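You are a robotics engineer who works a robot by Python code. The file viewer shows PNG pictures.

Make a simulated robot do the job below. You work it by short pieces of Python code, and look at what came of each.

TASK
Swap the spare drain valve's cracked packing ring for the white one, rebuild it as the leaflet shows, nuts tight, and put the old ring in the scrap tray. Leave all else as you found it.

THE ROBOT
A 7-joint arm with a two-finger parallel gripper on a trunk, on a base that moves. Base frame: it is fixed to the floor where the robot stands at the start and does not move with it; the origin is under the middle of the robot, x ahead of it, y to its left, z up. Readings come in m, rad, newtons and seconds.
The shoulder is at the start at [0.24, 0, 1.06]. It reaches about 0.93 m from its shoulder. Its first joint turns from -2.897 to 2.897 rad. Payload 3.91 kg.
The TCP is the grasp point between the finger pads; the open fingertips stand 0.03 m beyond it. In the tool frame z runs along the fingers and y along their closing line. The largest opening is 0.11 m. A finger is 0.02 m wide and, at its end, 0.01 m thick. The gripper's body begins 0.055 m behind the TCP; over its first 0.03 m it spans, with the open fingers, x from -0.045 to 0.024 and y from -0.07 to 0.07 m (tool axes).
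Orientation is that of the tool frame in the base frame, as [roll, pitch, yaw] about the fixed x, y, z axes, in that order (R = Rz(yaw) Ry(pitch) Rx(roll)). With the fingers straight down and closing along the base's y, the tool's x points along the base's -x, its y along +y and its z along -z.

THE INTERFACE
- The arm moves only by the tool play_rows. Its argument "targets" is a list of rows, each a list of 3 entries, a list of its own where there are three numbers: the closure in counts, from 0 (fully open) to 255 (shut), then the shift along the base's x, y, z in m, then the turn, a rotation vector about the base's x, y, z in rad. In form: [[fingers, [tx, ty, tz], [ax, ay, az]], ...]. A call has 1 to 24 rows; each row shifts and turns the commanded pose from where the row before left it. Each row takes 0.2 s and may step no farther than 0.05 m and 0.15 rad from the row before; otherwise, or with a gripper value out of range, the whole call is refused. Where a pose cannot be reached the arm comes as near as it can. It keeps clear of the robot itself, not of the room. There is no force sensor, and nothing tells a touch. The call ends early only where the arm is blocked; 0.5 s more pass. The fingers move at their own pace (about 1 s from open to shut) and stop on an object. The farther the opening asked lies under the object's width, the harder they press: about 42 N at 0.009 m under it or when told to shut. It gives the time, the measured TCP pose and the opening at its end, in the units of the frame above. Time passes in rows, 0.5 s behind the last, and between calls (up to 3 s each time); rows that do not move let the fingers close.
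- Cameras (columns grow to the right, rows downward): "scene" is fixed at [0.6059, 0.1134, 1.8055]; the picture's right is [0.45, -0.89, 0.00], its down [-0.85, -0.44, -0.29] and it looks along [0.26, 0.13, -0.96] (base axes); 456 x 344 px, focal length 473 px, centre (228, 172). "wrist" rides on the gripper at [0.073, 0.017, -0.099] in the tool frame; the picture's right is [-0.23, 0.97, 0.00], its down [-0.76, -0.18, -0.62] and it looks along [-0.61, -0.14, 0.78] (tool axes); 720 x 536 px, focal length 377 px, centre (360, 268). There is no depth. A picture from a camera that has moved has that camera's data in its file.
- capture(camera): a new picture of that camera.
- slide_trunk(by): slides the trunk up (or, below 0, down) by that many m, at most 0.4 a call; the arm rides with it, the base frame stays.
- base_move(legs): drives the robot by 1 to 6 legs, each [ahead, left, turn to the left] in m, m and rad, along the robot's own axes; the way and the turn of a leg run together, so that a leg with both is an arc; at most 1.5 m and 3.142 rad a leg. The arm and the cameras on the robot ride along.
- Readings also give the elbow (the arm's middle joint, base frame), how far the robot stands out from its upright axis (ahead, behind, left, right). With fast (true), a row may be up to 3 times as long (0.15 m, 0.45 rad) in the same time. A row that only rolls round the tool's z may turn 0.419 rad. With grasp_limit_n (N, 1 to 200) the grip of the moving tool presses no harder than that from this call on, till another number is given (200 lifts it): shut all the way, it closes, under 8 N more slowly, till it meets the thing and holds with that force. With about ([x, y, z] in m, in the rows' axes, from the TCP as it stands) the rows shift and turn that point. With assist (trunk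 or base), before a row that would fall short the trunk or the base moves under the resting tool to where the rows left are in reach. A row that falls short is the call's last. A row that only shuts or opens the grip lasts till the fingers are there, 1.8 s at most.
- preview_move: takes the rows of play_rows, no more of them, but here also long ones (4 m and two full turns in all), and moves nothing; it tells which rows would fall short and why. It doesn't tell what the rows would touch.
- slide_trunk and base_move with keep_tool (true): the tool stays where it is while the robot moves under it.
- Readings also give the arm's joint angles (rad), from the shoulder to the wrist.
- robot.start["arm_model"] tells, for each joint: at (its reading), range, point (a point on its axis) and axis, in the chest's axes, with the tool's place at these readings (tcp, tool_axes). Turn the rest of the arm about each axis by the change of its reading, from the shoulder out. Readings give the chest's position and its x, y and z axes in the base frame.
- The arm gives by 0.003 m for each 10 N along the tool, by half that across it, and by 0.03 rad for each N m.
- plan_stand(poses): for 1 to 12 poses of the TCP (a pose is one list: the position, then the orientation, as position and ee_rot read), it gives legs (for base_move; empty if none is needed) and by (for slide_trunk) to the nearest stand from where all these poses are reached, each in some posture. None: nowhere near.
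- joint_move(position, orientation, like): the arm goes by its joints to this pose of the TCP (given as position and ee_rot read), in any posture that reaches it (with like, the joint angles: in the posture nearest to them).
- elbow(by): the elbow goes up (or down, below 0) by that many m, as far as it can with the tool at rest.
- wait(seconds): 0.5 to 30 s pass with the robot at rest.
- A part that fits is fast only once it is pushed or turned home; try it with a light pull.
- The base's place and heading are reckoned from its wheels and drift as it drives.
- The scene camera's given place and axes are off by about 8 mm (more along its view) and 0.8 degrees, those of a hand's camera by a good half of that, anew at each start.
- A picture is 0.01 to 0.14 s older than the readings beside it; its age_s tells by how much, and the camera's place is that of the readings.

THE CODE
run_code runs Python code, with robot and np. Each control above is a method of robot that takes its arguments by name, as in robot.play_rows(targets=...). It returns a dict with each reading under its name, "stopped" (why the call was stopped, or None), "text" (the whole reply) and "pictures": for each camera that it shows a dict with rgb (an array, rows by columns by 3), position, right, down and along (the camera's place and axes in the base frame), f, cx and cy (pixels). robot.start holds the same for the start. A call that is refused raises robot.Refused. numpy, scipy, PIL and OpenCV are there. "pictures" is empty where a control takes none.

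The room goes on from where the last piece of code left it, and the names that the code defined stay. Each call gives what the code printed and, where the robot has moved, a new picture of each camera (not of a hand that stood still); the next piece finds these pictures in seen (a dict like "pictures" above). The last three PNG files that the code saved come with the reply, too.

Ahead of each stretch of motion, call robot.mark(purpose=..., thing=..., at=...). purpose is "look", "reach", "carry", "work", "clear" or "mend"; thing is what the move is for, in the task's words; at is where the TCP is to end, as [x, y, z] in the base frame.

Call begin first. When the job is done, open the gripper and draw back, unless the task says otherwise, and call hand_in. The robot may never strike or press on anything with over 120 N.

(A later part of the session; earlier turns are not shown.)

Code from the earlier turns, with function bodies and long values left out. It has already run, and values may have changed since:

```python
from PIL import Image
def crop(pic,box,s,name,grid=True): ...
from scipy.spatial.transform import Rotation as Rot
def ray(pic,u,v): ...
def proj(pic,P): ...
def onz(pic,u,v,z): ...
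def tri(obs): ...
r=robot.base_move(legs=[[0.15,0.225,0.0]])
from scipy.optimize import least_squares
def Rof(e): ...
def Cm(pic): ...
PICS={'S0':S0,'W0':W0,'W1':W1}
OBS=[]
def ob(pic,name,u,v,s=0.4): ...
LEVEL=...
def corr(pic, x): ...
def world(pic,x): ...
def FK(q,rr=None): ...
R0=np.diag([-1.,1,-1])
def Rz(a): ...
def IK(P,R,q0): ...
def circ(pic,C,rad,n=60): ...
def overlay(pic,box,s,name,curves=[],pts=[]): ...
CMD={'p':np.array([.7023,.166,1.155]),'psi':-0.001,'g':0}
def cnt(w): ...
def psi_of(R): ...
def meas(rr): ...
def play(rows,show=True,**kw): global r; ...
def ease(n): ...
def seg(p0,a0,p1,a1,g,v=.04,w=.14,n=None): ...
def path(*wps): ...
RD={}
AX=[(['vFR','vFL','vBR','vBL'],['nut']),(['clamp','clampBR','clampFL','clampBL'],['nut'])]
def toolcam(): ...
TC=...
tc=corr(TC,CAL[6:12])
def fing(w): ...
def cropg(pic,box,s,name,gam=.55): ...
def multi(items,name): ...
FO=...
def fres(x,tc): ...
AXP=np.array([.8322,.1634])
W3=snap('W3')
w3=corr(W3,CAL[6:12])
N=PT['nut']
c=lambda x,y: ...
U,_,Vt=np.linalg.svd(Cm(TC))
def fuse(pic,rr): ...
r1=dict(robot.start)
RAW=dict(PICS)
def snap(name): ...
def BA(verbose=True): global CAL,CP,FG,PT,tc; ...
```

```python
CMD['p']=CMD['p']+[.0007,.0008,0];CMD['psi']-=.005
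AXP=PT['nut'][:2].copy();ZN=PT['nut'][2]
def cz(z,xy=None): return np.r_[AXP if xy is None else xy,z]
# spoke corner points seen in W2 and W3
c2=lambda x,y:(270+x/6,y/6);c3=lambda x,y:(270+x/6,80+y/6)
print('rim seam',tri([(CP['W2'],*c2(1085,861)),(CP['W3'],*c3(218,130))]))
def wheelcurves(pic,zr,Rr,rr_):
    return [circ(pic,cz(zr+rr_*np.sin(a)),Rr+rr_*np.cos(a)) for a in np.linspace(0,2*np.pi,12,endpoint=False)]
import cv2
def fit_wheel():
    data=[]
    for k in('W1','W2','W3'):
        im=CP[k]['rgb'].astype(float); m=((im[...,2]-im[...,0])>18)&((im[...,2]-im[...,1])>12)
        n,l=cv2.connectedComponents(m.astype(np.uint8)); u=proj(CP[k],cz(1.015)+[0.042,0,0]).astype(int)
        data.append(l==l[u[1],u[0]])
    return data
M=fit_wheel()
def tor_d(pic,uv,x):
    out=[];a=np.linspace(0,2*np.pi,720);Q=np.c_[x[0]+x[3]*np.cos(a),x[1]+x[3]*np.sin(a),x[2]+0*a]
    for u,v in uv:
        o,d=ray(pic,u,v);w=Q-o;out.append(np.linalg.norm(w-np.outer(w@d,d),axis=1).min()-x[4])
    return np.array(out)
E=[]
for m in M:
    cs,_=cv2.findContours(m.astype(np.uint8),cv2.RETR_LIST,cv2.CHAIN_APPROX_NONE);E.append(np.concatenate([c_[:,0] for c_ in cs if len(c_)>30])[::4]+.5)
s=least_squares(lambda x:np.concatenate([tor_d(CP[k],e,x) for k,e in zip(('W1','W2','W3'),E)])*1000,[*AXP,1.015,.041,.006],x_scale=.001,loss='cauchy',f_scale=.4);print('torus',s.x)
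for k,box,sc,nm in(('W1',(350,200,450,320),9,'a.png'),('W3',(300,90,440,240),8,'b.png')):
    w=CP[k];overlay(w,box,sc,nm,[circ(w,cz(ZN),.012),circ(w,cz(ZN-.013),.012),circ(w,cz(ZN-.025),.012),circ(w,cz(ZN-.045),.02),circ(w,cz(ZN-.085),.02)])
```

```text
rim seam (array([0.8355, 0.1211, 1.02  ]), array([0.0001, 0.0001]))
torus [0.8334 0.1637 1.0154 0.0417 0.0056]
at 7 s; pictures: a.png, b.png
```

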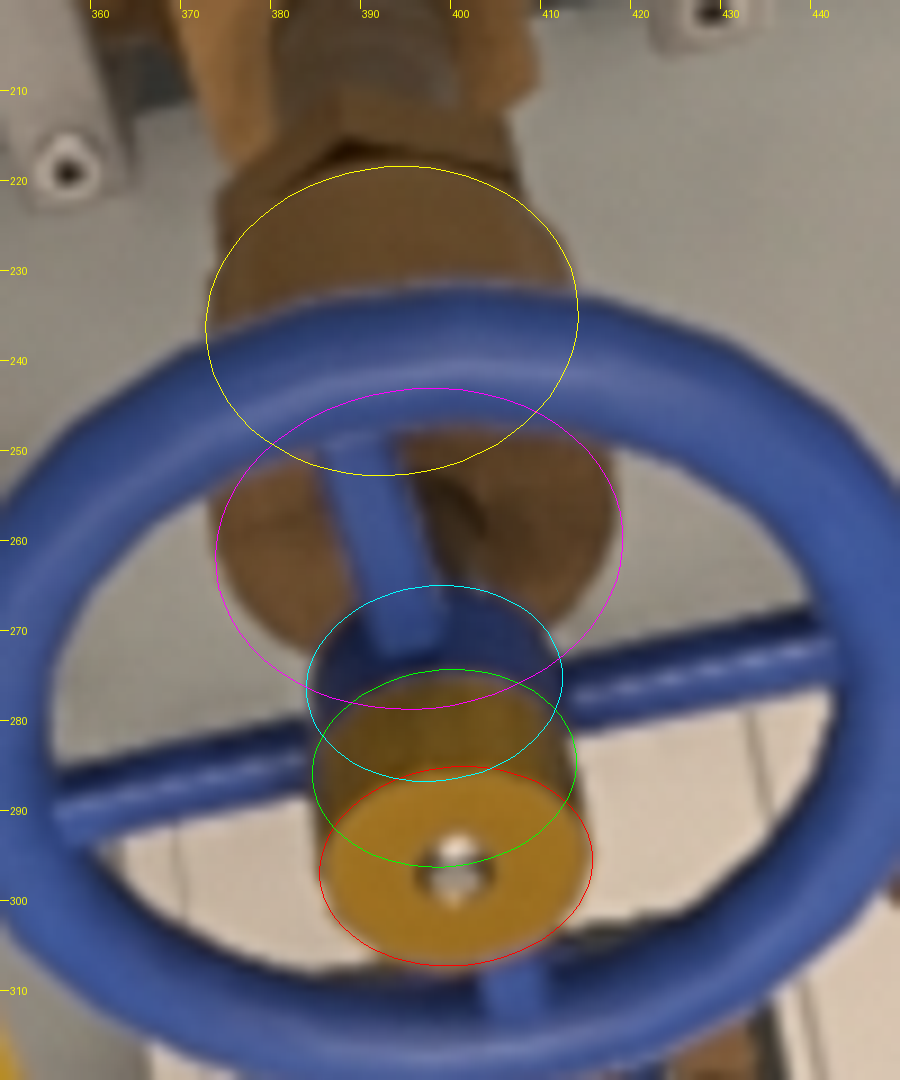

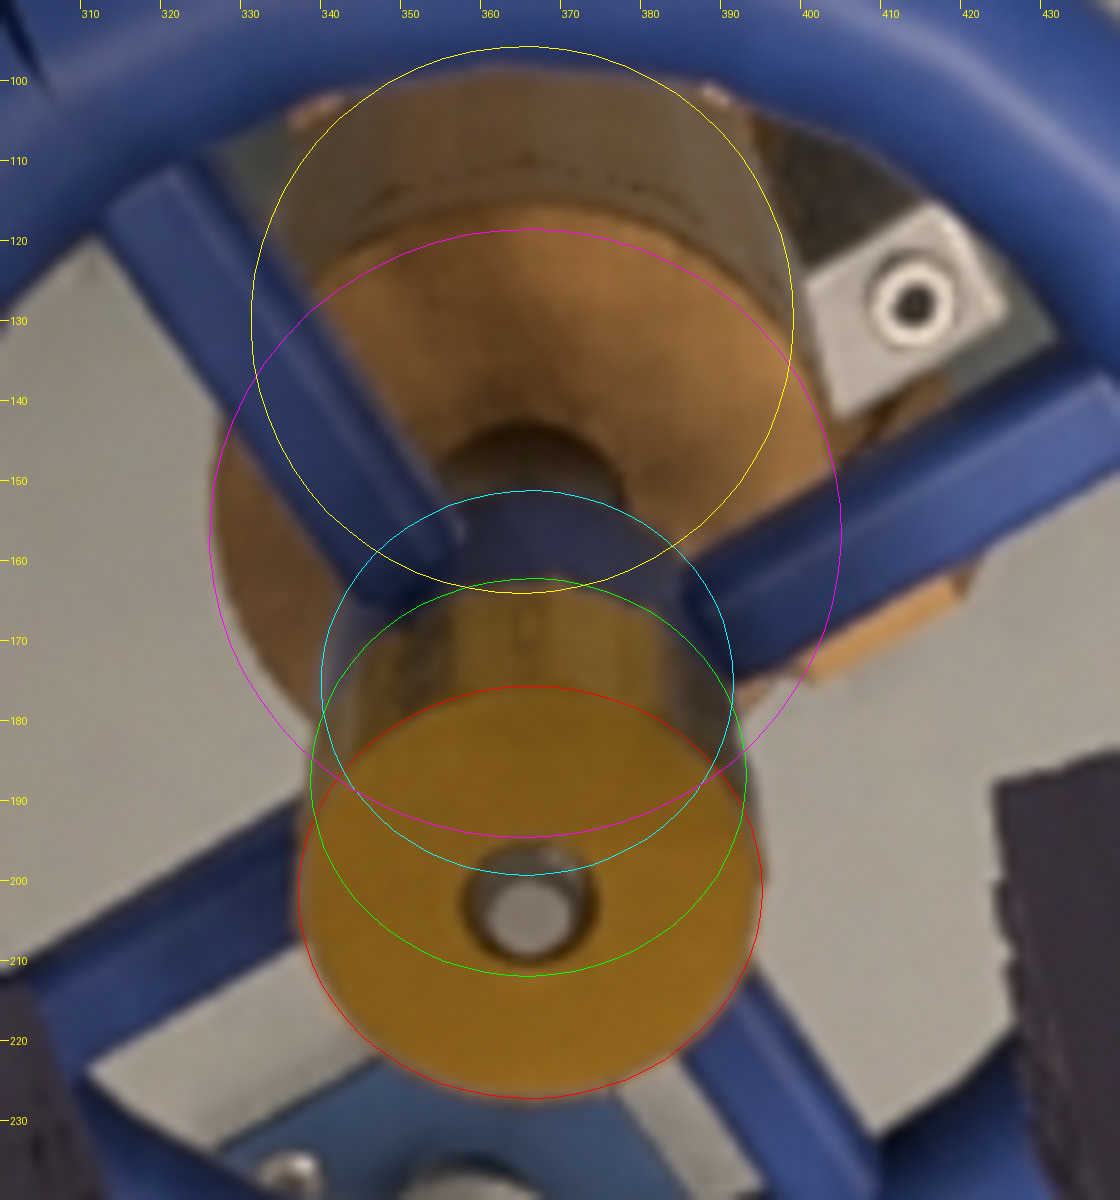

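```python
ZT=FG[2]
Z0=[0,0,0]
robot.mark(purpose="reach",thing="wheel nut",at=[*AXP,1.0505])
play(path(dict(p=[*AXP,1.0505],v=.012))+[[255,Z0,Z0]])
w=snap('W4')
overlay(w,(270,130,470,330),6,'a.png',[circ(w,cz(ZN),.012),circ(w,cz(ZN-.013),.012)]+[proj(tc,[[.01,s*r['grip_width']/2,-.02],[.01,s*r['grip_width']/2,ZT],[-.01,s*r['grip_width']/2,ZT]]) for s in(1,-1)])
```

```text
t 8.5 cmd [0.8335 0.1638 1.0505] -5.005 | err mm [-0.   0.4 -0.7] fk [-0.   1.1 -0.6] rot mrad [ 0. -3.  4.] | w 0.0239 j7 2.62 chest z 1.0611
W4 fused-cmd mm [-0.4  0.4 -0.3] mrad [-1. -2.  4.]
at 9 s; pictures: scene, wrist, a.png
```

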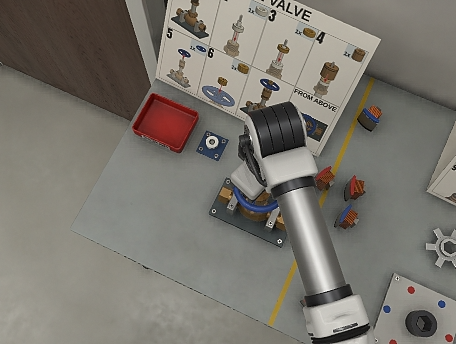

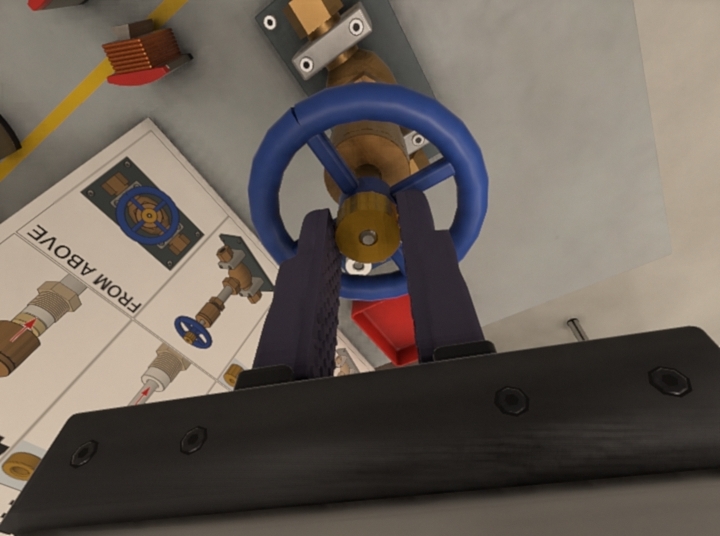

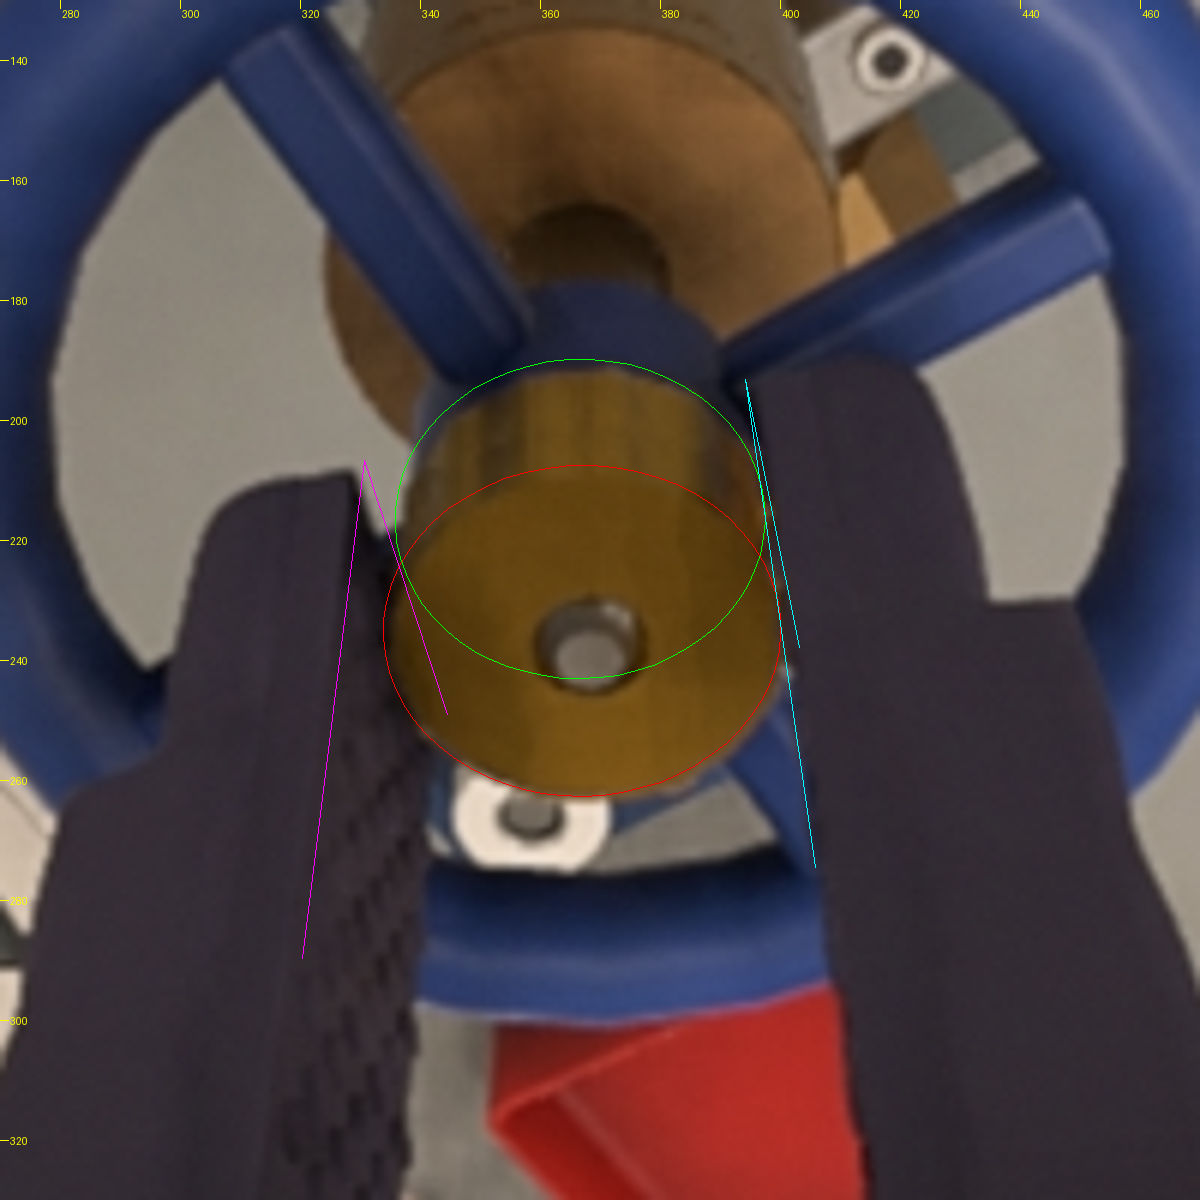

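```python
def intool(u,v,z): return onz(tc,u,v,z)
print(intool(270+590/6,130+647/6,.0165),intool(270+578/6,80+737/6,.041))
ob('W4','nut',270+590/6,130+647/6);ob('W4','clampFL',270+889/6,130+61/6);ob('W4','ring',270+531/6,130+814/6,.7)
robot.mark(purpose="work",thing="wheel nut",at=[*AXP,1.052])
play(path(dict(psi=-2.0,w=.35)))
w=snap('W5')
overlay(w,(270,130,470,330),6,'a.png',[circ(w,cz(ZN),.012),circ(w,cz(ZN-.013),.012),circ(w,cz(ZN-.025),.012)])
```

```text
[-0.0005 -0.0002  0.0165] [ 0.0003 -0.0005  0.041 ]
t 11.1 cmd [0.8335 0.1638 1.0505] -2.0 | err mm [ 0.2  0.7 -0.2] fk [0.2 0.4 0.3] rot mrad [3. 2. 3.] | w 0.0239 j7 -0.314 chest z 1.0606
W5 fused-cmd mm [ 0.1  0.4 -0.1] mrad [3. 3. 3.]
at 11 s; pictures: scene, wrist, a.png
```

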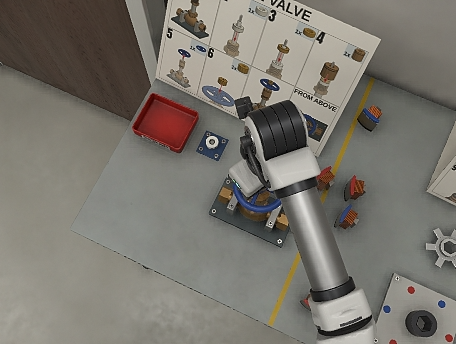

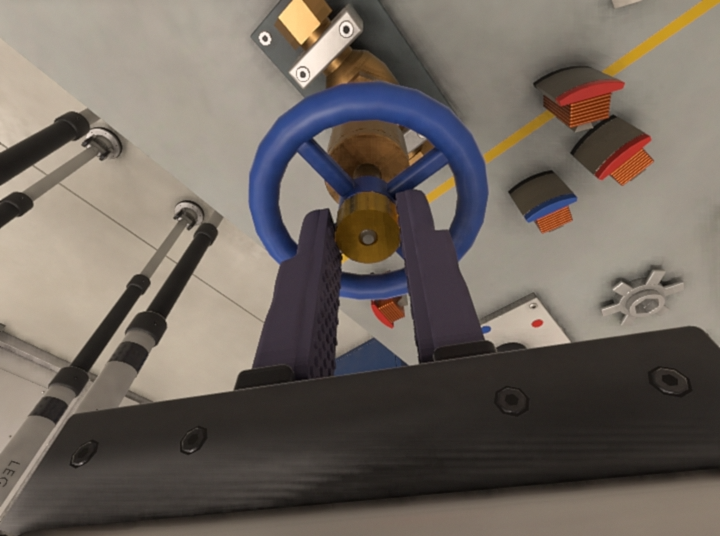

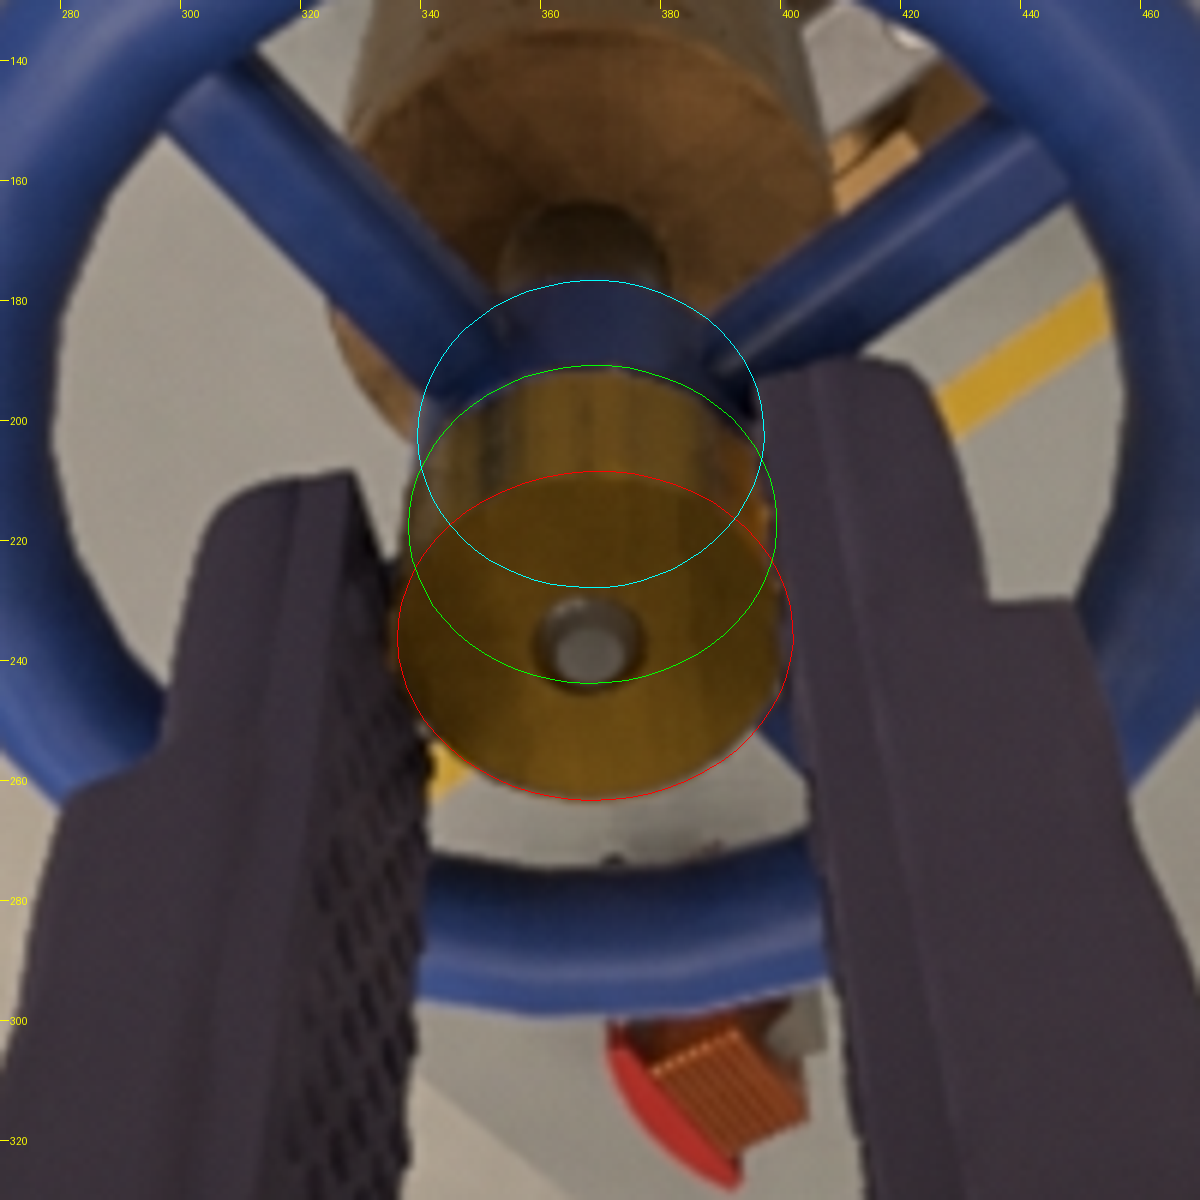

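```python
def wheel_in_tool(pic,z0,xy0=(0,0)):
    im=pic['rgb'].astype(float); m=(((im[...,2]-im[...,0])>18)&((im[...,2]-im[...,1])>12)).astype(np.uint8)
    cs,_=cv2.findContours(m,cv2.RETR_LIST,cv2.CHAIN_APPROX_NONE);e=np.concatenate([c_[:,0] for c_ in cs if len(c_)>100])+.5
    x0=np.array([*xy0,z0,.0417,.0056]); e=e[::2]; e=e[np.abs(tor_d(tc,e,x0))<.0025]
    s=least_squares(lambda x:tor_d(tc,e,np.r_[x,.0417,.0056])*1000,x0[:3],x_scale=.001,loss='cauchy',f_scale=.3)
    return s.x
print(wheel_in_tool(PICS['W4'],.035),wheel_in_tool(PICS['W5'],.035))
play(path(dict(p=[*AXP,1.0528],psi=0.6,w=.35)),fast=True)
w=snap('W6');print(wheel_in_tool(w,.036))
multi([(PICS[k],(330,165,410,275),6) for k in('W4','W5','W6')],'a.png')
```

```text
[-0.0004  0.0001  0.0356] [-0.0004 -0.0002  0.0358]
t 13.5 cmd [0.8335 0.1638 1.0528] 0.6 | err mm [ 1.7 -1.  -2.5] fk [ 0.2 -0.  -1.3] rot mrad [-4.  1.  5.] | w 0.0239 j7 -2.902 chest z 1.0599
W6 fused-cmd mm [ 0.5 -1.3 -2.3] mrad [-4.  0.  4.]
[-0.0004  0.0001  0.0365]
at 13 s; pictures: scene, wrist, a.png
```

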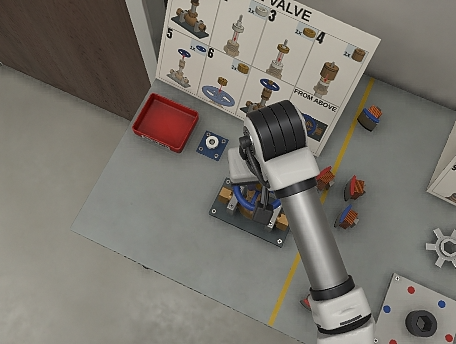

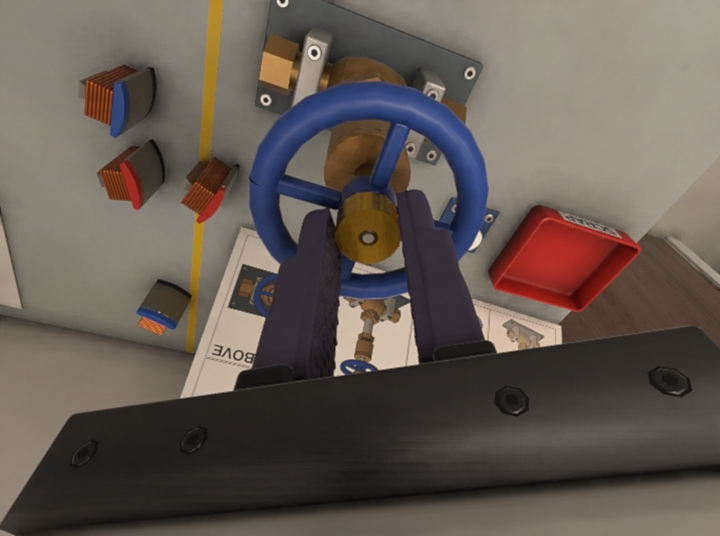

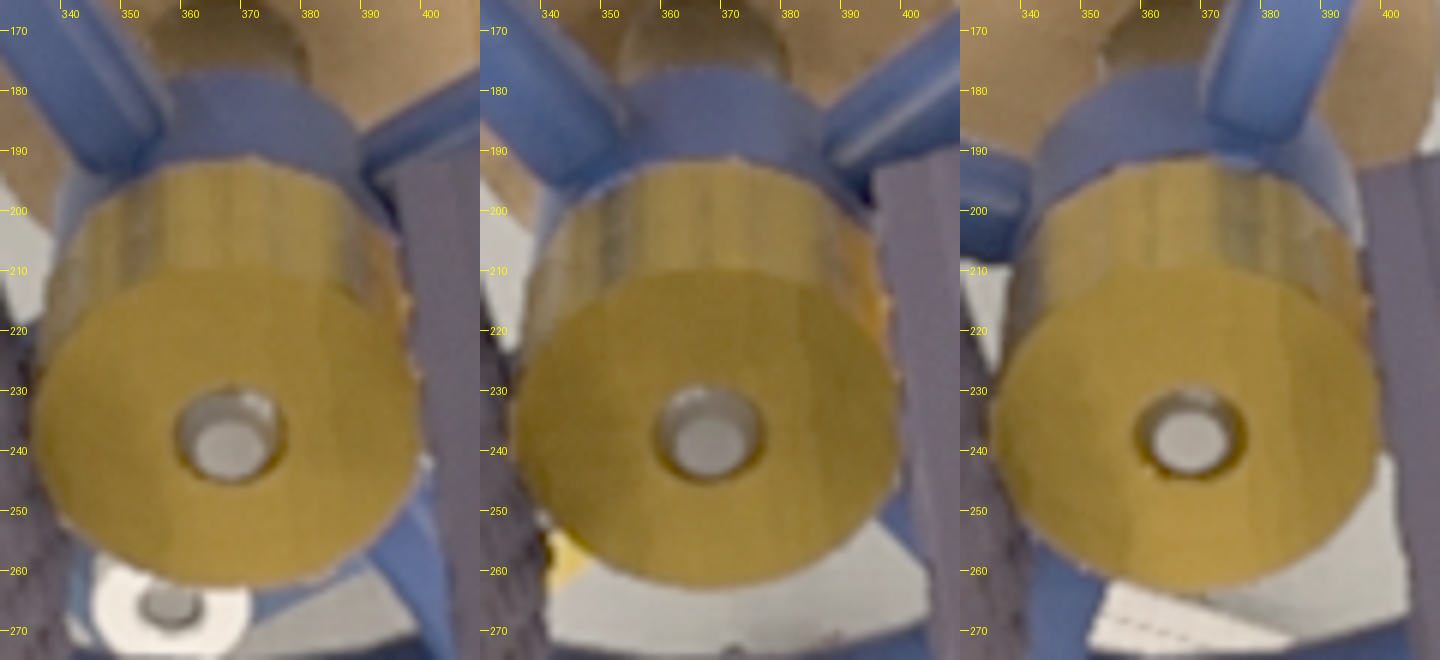

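```python
def stroke(z0,z1,a0,a1,wopen,xy=None,w=.4):
    xy=AXP if xy is None else xy
    rows=[[cnt(wopen),Z0,Z0]]+path(dict(p=[*xy,z0],psi=a0,g=cnt(wopen),w=.44))+[[255,Z0,Z0]]
    play(rows,fast=True,show=False)
    play(path(dict(p=[*xy,z1],psi=a1,w=w)),fast=True)
turned=5.6
stroke(1.0514,1.0543,-5.2,.6,.034);turned+=5.8
w=snap('W7');print(wheel_in_tool(w,.037))
multi([(PICS[k],(330,165,410,275),6) for k in('W4','W6','W7')],'a.png')
```

```text
t 21.6 cmd [0.8335 0.1638 1.0543] 0.6 | err mm [ 0.3 -0.1 -1.8] fk [ 0.1 -0.4 -2.3] rot mrad [-1.  0.  7.] | w 0.0239 j7 -2.909 chest z 1.0604
W7 fused-cmd mm [-0.1 -0.8 -1.7] mrad [-0.  1.  5.]
[-0.0006  0.      0.0378]
at 22 s; pictures: scene, wrist, a.png
```

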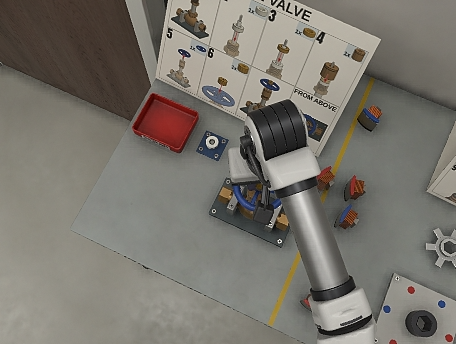

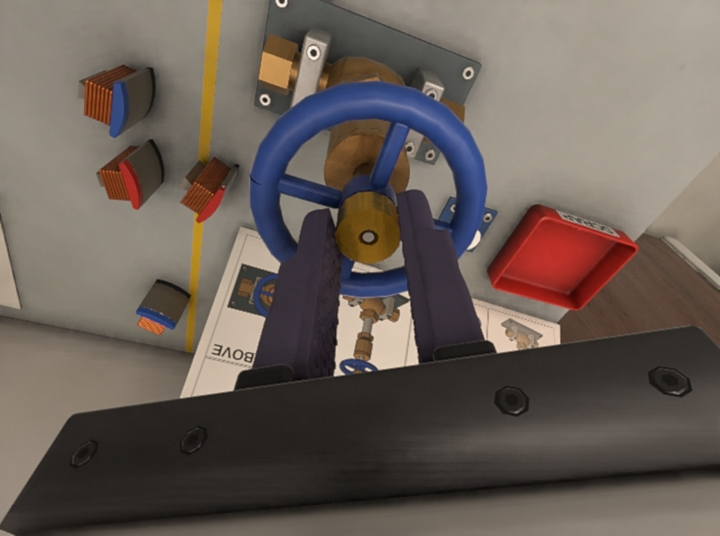

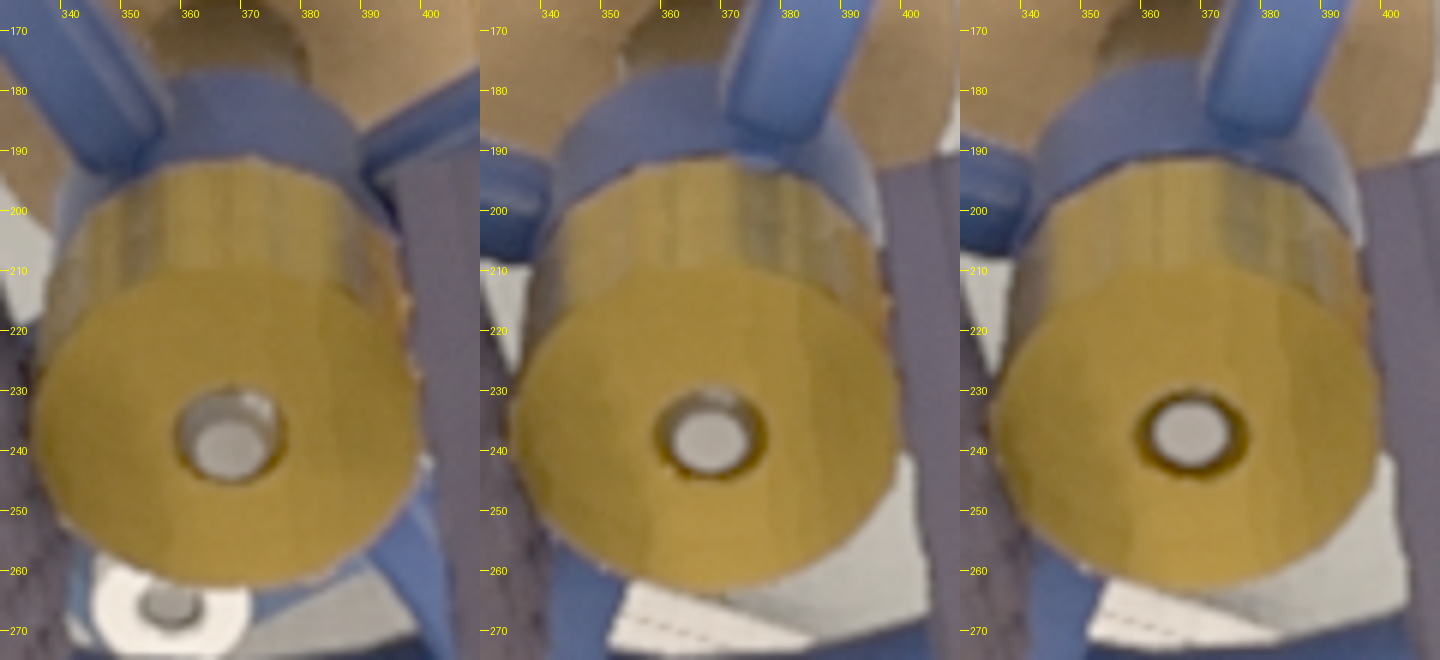

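```python
stroke(1.0524,1.0553,-5.2,.6,.034);turned+=5.8
w=snap('W8');print(wheel_in_tool(w,.038))
multi([(PICS[k],(330,165,410,275),6) for k in('W6','W7','W8')],'a.png')
```

```text
t 29.7 cmd [0.8335 0.1638 1.0553] 0.6 | err mm [ 0.6 -0.3 -1.8] fk [ 0.7 -0.2 -1.8] rot mrad [-4.  3.  4.] | w 0.0239 j7 -2.897 chest z 1.0592
W8 fused-cmd mm [ 0.4 -0.2 -1.8] mrad [-3.  3.  3.]
[-0.0002  0.0001  0.0395]
at 30 s; pictures: scene, wrist, a.png
```

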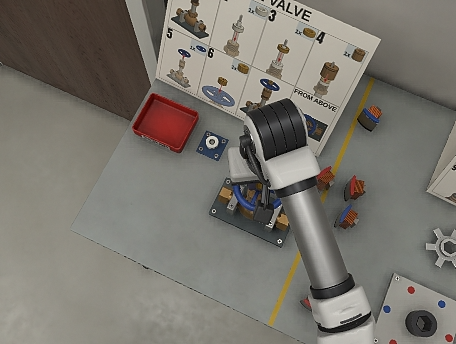

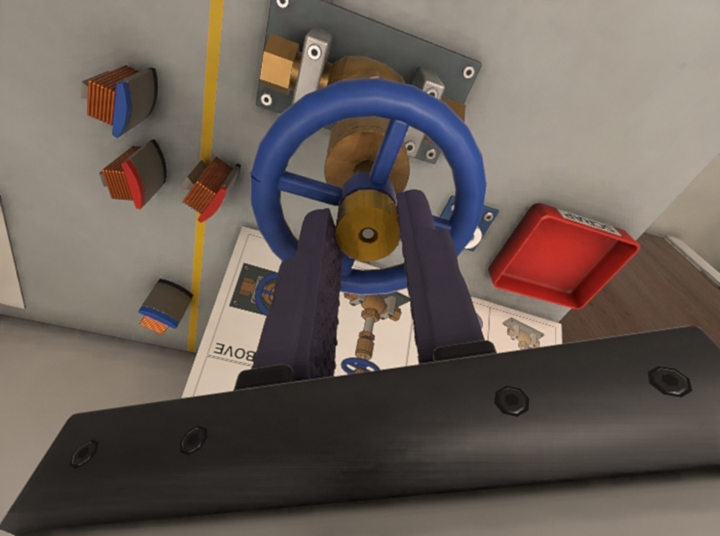

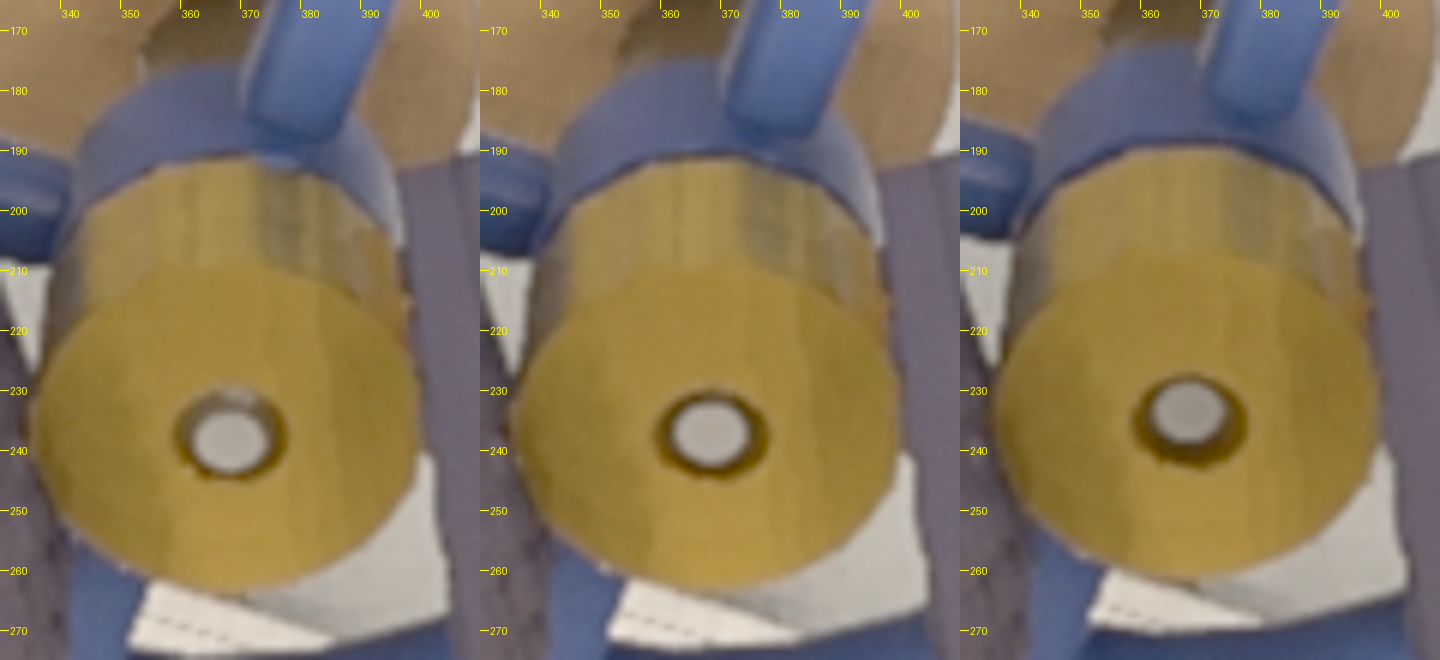

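```python
stroke(1.0528,1.0562,-5.2,.6,.034);turned+=5.8
w=snap('W9');print(wheel_in_tool(w,.039))
multi([(PICS[k],(330,165,410,275),6) for k in('W7','W8','W9')],'a.png')
```

```text
t 37.6 cmd [0.8335 0.1638 1.0562] 0.6 | err mm [-0.1  0.7 -0.7] fk [ 0.4  0.1 -1.1] rot mrad [-2. -0.  3.] | w 0.0239 j7 -2.902 chest z 1.0593
W9 fused-cmd mm [ 0.   0.4 -1.2] mrad [-3.  1.  2.]
[-0.0005  0.0001  0.0401]
at 38 s; pictures: scene, wrist, a.png
```

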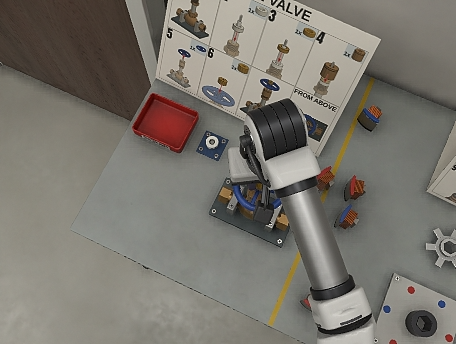

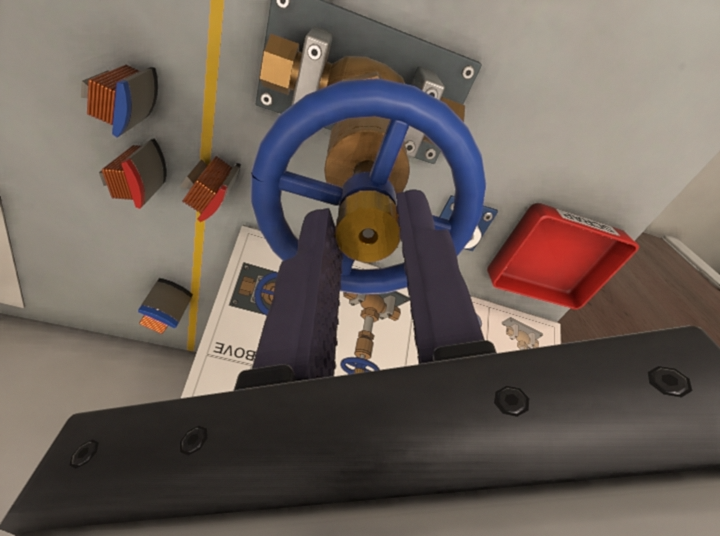

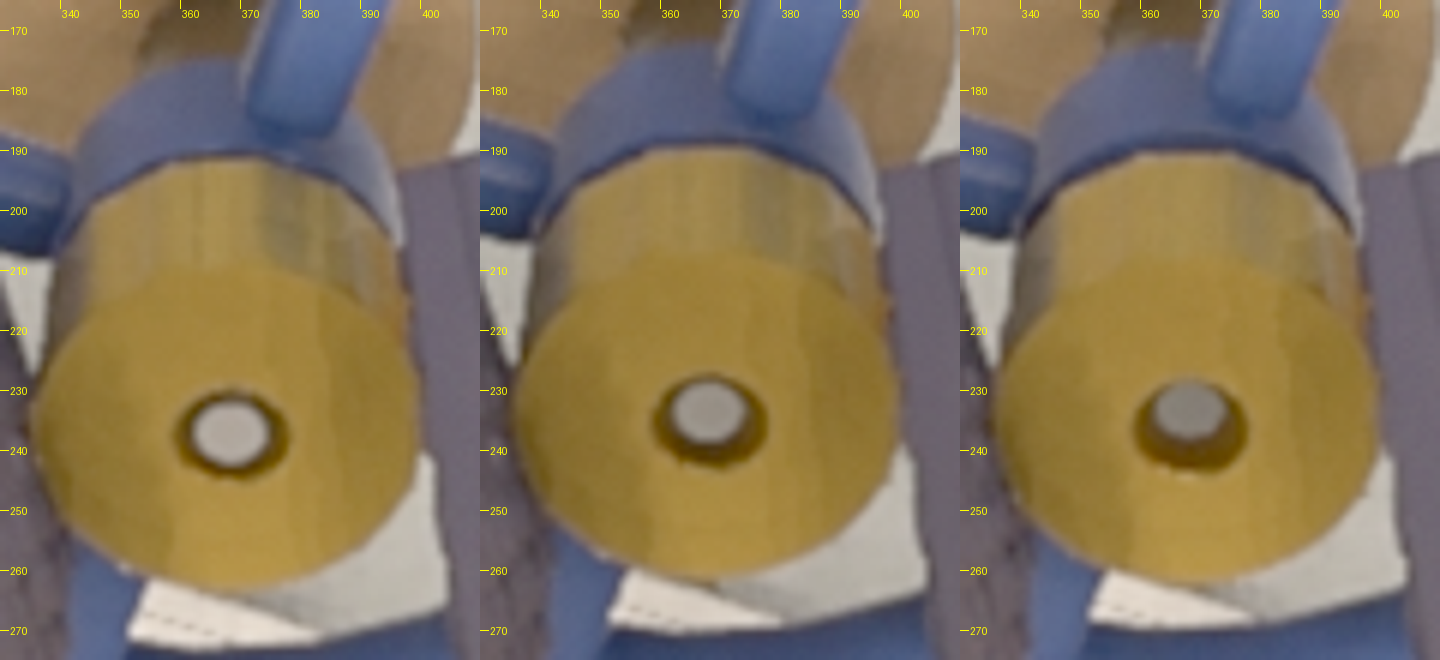

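```python
for i in range(3):
    rise=turned/(2*np.pi)*.001
    zg=1.0498+rise
    stroke(zg,zg+.0009+.003,-5.2,.6,.034);turned+=5.8
    w=snap('Wn%d'%i);d=wheel_in_tool(w,CMD['p'][2]-1.016);lag=CMD['p'][2]-(1.0145+d[2]);print(d,'lag',lag,'turns',turned/2/np.pi)
    if lag<.0012: break
multi([(PICS['Wn%d'%k],(330,165,410,275),6) for k in range(i+1)],'a.png')
```

```text
t 45.8 cmd [0.8335 0.1638 1.0574] 0.6 | err mm [ 1.2 -1.   1. ] fk [-0.8 -0.3  1.3] rot mrad [-1. -1.  7.] | w 0.0238 j7 -2.916 chest z 1.0605
Wn0 fused-cmd mm [-0.2 -1.   1.3] mrad [-0.  0.  6.]
[-0.0005  0.0003  0.0435] lag -0.000589560473529982 turns 4.583662361046586
at 46 s; pictures: scene, wrist, a.png
```

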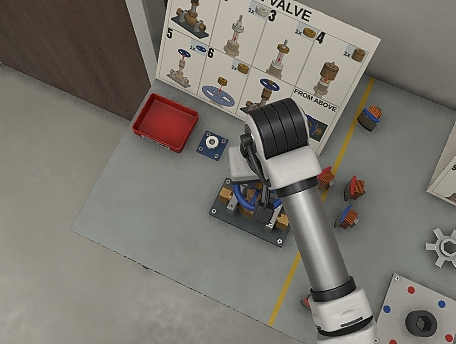

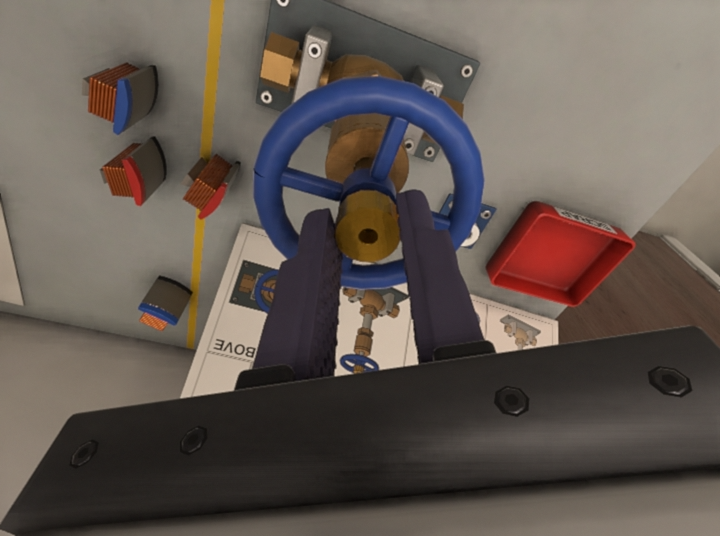

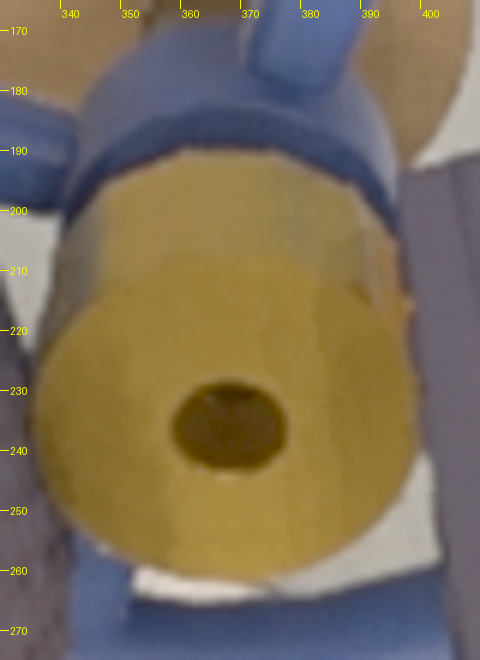

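```python
multi([(PICS['W2'],(102,220,142,260),9),(PICS['W3'],(640,220,680,260),9),(PICS['W4'],(650,232,690,272),9),(PICS['W1'],(205,12,245,52),9)],'a.png')
multi([(PICS['W3'],(140,90,180,130),9),(PICS['W6'],(222,208,262,248),9),(PICS['W0'],(485,310,525,350),9),(PICS['W5'],(205,200,245,240),9)],'b.png')
multi([(PICS['W6'],(245,0,345,115),6),(PICS['W6'],(400,50,510,260),6)],'c.png')
```

```text
at 46 s; pictures: a.png, b.png, c.png
```

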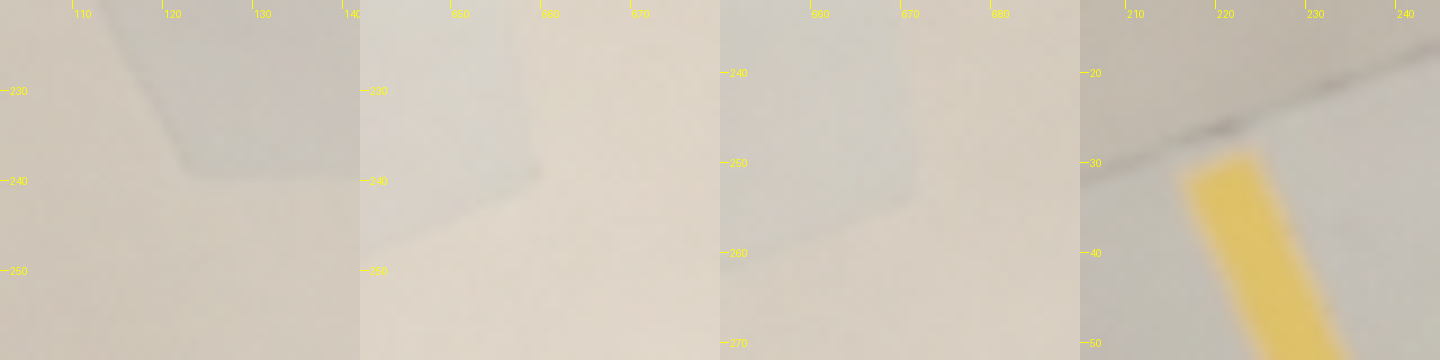

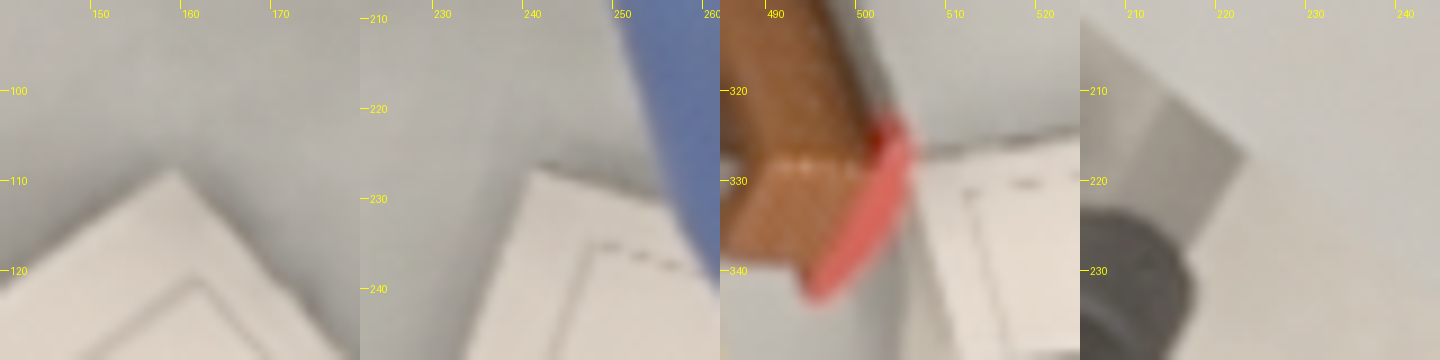

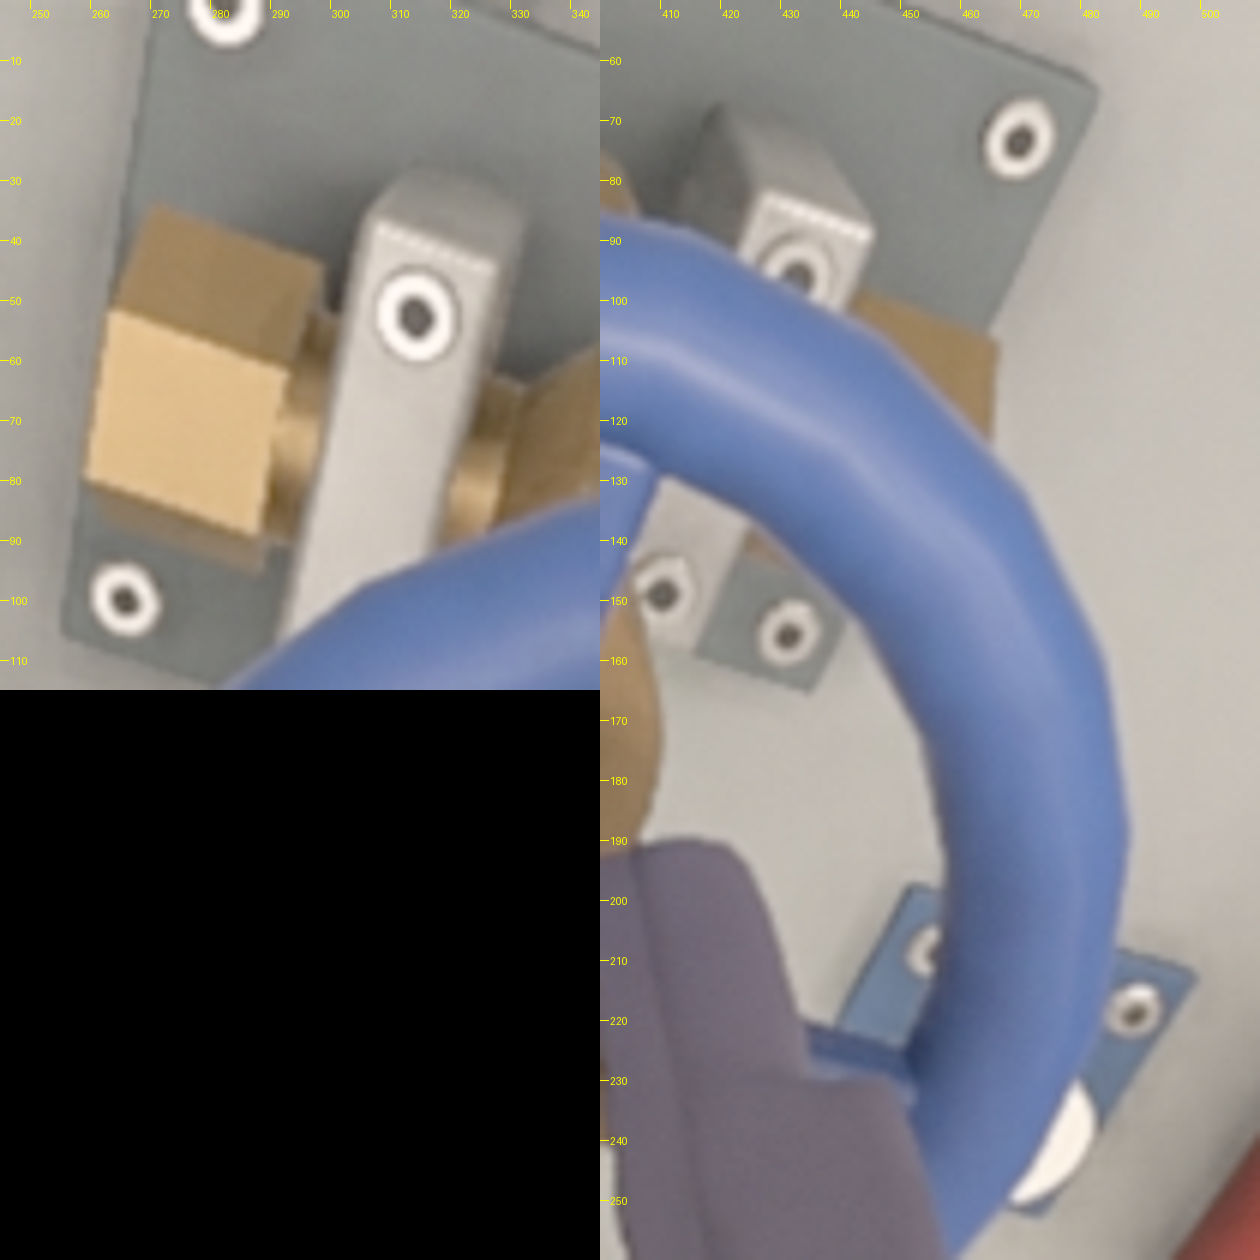

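```python
c=lambda x,y:(245+x/6,y/6)
ob('W6','vBR',*c(125,600));ob('W6','clamp',*c(416,316))
c=lambda x,y:(400+(x-600)/6,50+y/6)
ob('W6','vFL',*c(1019,141));ob('W6','vBL',*c(789,635));ob('W6','clampBL',*c(662,595));ob('W6','blueFL',*c(1135,1013))
ob('W2','corner',102+188/9,220+177/9,.8);ob('W3','corner',640+181/9,220+180/9,.8);ob('W4','corner',650+200/9,232+200/9,.8)
ob('W3','leafc',140+173/9,90+168/9,.6);ob('W6','leafc',222+170/9,208+168/9,.6)
ob('W4','vBR',269.8,22.6,.8);ob('W4','clampBR',306.8,65,.8);ob('W4','clamp',357.5,27,.8)
BA()
def yellow(pic):
    hsv=cv2.cvtColor(pic['rgb'],cv2.COLOR_RGB2HSV);m=(hsv[...,0]>17)&(hsv[...,0]<28)&(hsv[...,1]>130)&(hsv[...,2]>100)
    v,u=np.nonzero(m);P=np.array([onz(pic,a+.5,b+.5,.806) for a,b in zip(u,v)])
    k=(np.abs(P[:,1]-(.028+(P[:,0]-.63)*.046))<.014)&(P[:,0]>.64)&(P[:,0]<1.1)
    return u[k]+.5,v[k]+.5
Y={k:yellow(CP[k]) for k in('W0','W1','W2','W3','W4','W6')}
Y['W5']=yellow(corr(PICS['W5'],CAL[6:12]));CP['W5']=corr(PICS['W5'],CAL[6:12])
for z in(.80,.804,.808,.812):
    print(z,{k:round(1000*np.median([(lambda P:P[1]-(P[0]-.83)*.046)(onz(CP[k],a,b,z)) for a,b in zip(*Y[k])]),1) for k in Y})
```

```text
cost 25.156709128288682 n 136
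wrist [-0.0023 -0.0027 -0.0003 -0.0036 -0.0052  0.002 ] [0.0003 0.0015 0.0019 0.0016 0.0012 0.0011] 
finger [0.0001 0.     0.026  0.0098 0.0006]
blueBR [0.9459 0.2949 0.8105] [0.0012 0.0009 0.0034]
blueFL [0.9062 0.3308 0.8106] [0.001  0.0012 0.0033]
blueFR [0.9078 0.2933 0.8105] [0.0011 0.0009 0.0034]
clamp [0.8156 0.12   0.8655] [0.0004 0.0004 0.0029]
clampBL [0.8515 0.2076 0.8657] [0.0004 0.0005 0.0028]
clampBR [0.8556 0.1219 0.8657] [0.0004 0.0004 0.0029]
clampFL [0.8118 0.2057 0.8656] [0.0004 0.0004 0.0028]
corner [0.6187 0.4942 0.8013] [0.0023 0.0037 0.0047]
leafc [1.0131 0.0914 0.8062] [0.0039 0.0008 0.0065]
nut [0.8336 0.1638 1.0338] [0.0003 0.0003 0.0025]
ring [0.926  0.3126 0.8302] [0.0013 0.0013 0.0037]
vBL [0.8658 0.2412 0.8163] [0.0005 0.0006 0.003 ]
vBR [0.8731 0.0898 0.8163] [0.0005 0.0005 0.003 ]
vFL [0.7941 0.2376 0.8163] [0.0004 0.0006 0.003 ]
vFR [0.8013 0.0864 0.8163] [0.0005 0.0005 0.003 ]
big W0 clamp [1.0118 0.6018]
0.8 {'W0': np.float64(39.6), 'W1': np.float64(37.4), 'W2': np.float64(37.7), 'W3': np.float64(38.2), 'W4': np.float64(38.7), 'W6': np.float64(38.2), 'W5': np.float64(37.2)}
0.804 {'W0': np.float64(39.0), 'W1': np.float64(38.7), 'W2': np.float64(38.9), 'W3': np.float64(38.8), 'W4': np.float64(39.4), 'W6': np.float64(39.4), 'W5': np.float64(39.4)}
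0.808 {'W0': np.float64(38.5), 'W1': np.float64(40.1), 'W2': np.float64(40.2), 'W3': np.float64(39.5), 'W4': np.float64(40.0), 'W6': np.float64(40.5), 'W5': np.float64(41.5)}
0.812 {'W0': np.float64(37.9), 'W1': np.float64(41.4), 'W2': np.float64(41.4), 'W3': np.float64(40.1), 'W4': np.float64(40.7), 'W6': np.float64(41.6), 'W5': np.float64(43.7)}
at 46 s; pictures: none, as the robot has not moved
```

```python
ZB=.804
def flow(pts,psi=None,g=None,v=.042,acc=.014,vend=.006,rad=.04,w=.14,turn=(0.15,0.85),gat=0.0):
    # rounded polyline from the commanded pose, with an eased speed profile
    P=[CMD['p'].copy()]+[np.array(x,float) for x in pts];C=[P[0]]
    for i in range(1,len(P)-1):
        a,b=P[i-1]-P[i],P[i+1]-P[i];ra=rad[i-1] if hasattr(rad,'__len__') else rad
        la=min(ra,np.linalg.norm(a)*(1 if i==1 else .5));lb=min(ra,np.linalg.norm(b)*(1 if i==len(P)-2 else .5))
        A=P[i]+a/np.linalg.norm(a)*la;B=P[i]+b/np.linalg.norm(b)*lb
        C+=[(1-t)**2*A+2*t*(1-t)*P[i]+t*t*B for t in np.linspace(0,1,12)]
    C=np.array(C+[P[-1]]);L=np.r_[0,np.cumsum(np.linalg.norm(np.diff(C,axis=0),axis=1))]
    da=0 if psi is None else psi-CMD['psi'];n=1
    while True:
        k=np.arange(n);st=np.minimum(np.minimum(.008+acc*k,vend+acc*k[::-1]),v)
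        if st.sum()>=L[-1]:
            s=np.r_[0,np.cumsum(st)/st.sum()];t=np.clip((np.arange(n+1)/n-turn[0])/(turn[1]-turn[0]),0,1);u=.5*t+.5*t*t*(3-2*t)
            if np.abs(np.diff(u)*da).max()<=w: break
        n+=1
    Q=np.c_[[np.interp(s*L[-1],L,C[:,j]) for j in range(3)]].T
    return [[CMD['g'] if (g is None or i<gat*n) else g,Q[i+1]-Q[i],[0,0,(u[i+1]-u[i])*da]] for i in range(n)]
SPA=np.array([.72,.28])
robot.mark(purpose="carry",thing="wheel nut",at=[*SPA,ZB+.030])
rows=flow([[*AXP,1.095],[*SPA,1.085],[*SPA,ZB+.038]],rad=[.02,.05]);print(len(rows))
play(rows)
w=snap('Wa')
crop(w,(300,160,440,290),7,'a.png')
```

```text
13
t 48.7 cmd [0.72  0.28  0.842] 0.6 | err mm [ 0.  -0.1  1.3] fk [-0.8  0.7  1.5] rot mrad [ 0. -1.  4.] | w 0.0238 j7 -2.382 chest z 1.0589
Wa fused-cmd mm [-0.8  0.3  0.8] mrad [0. 0. 4.]
at 49 s; pictures: scene, wrist, a.png
```

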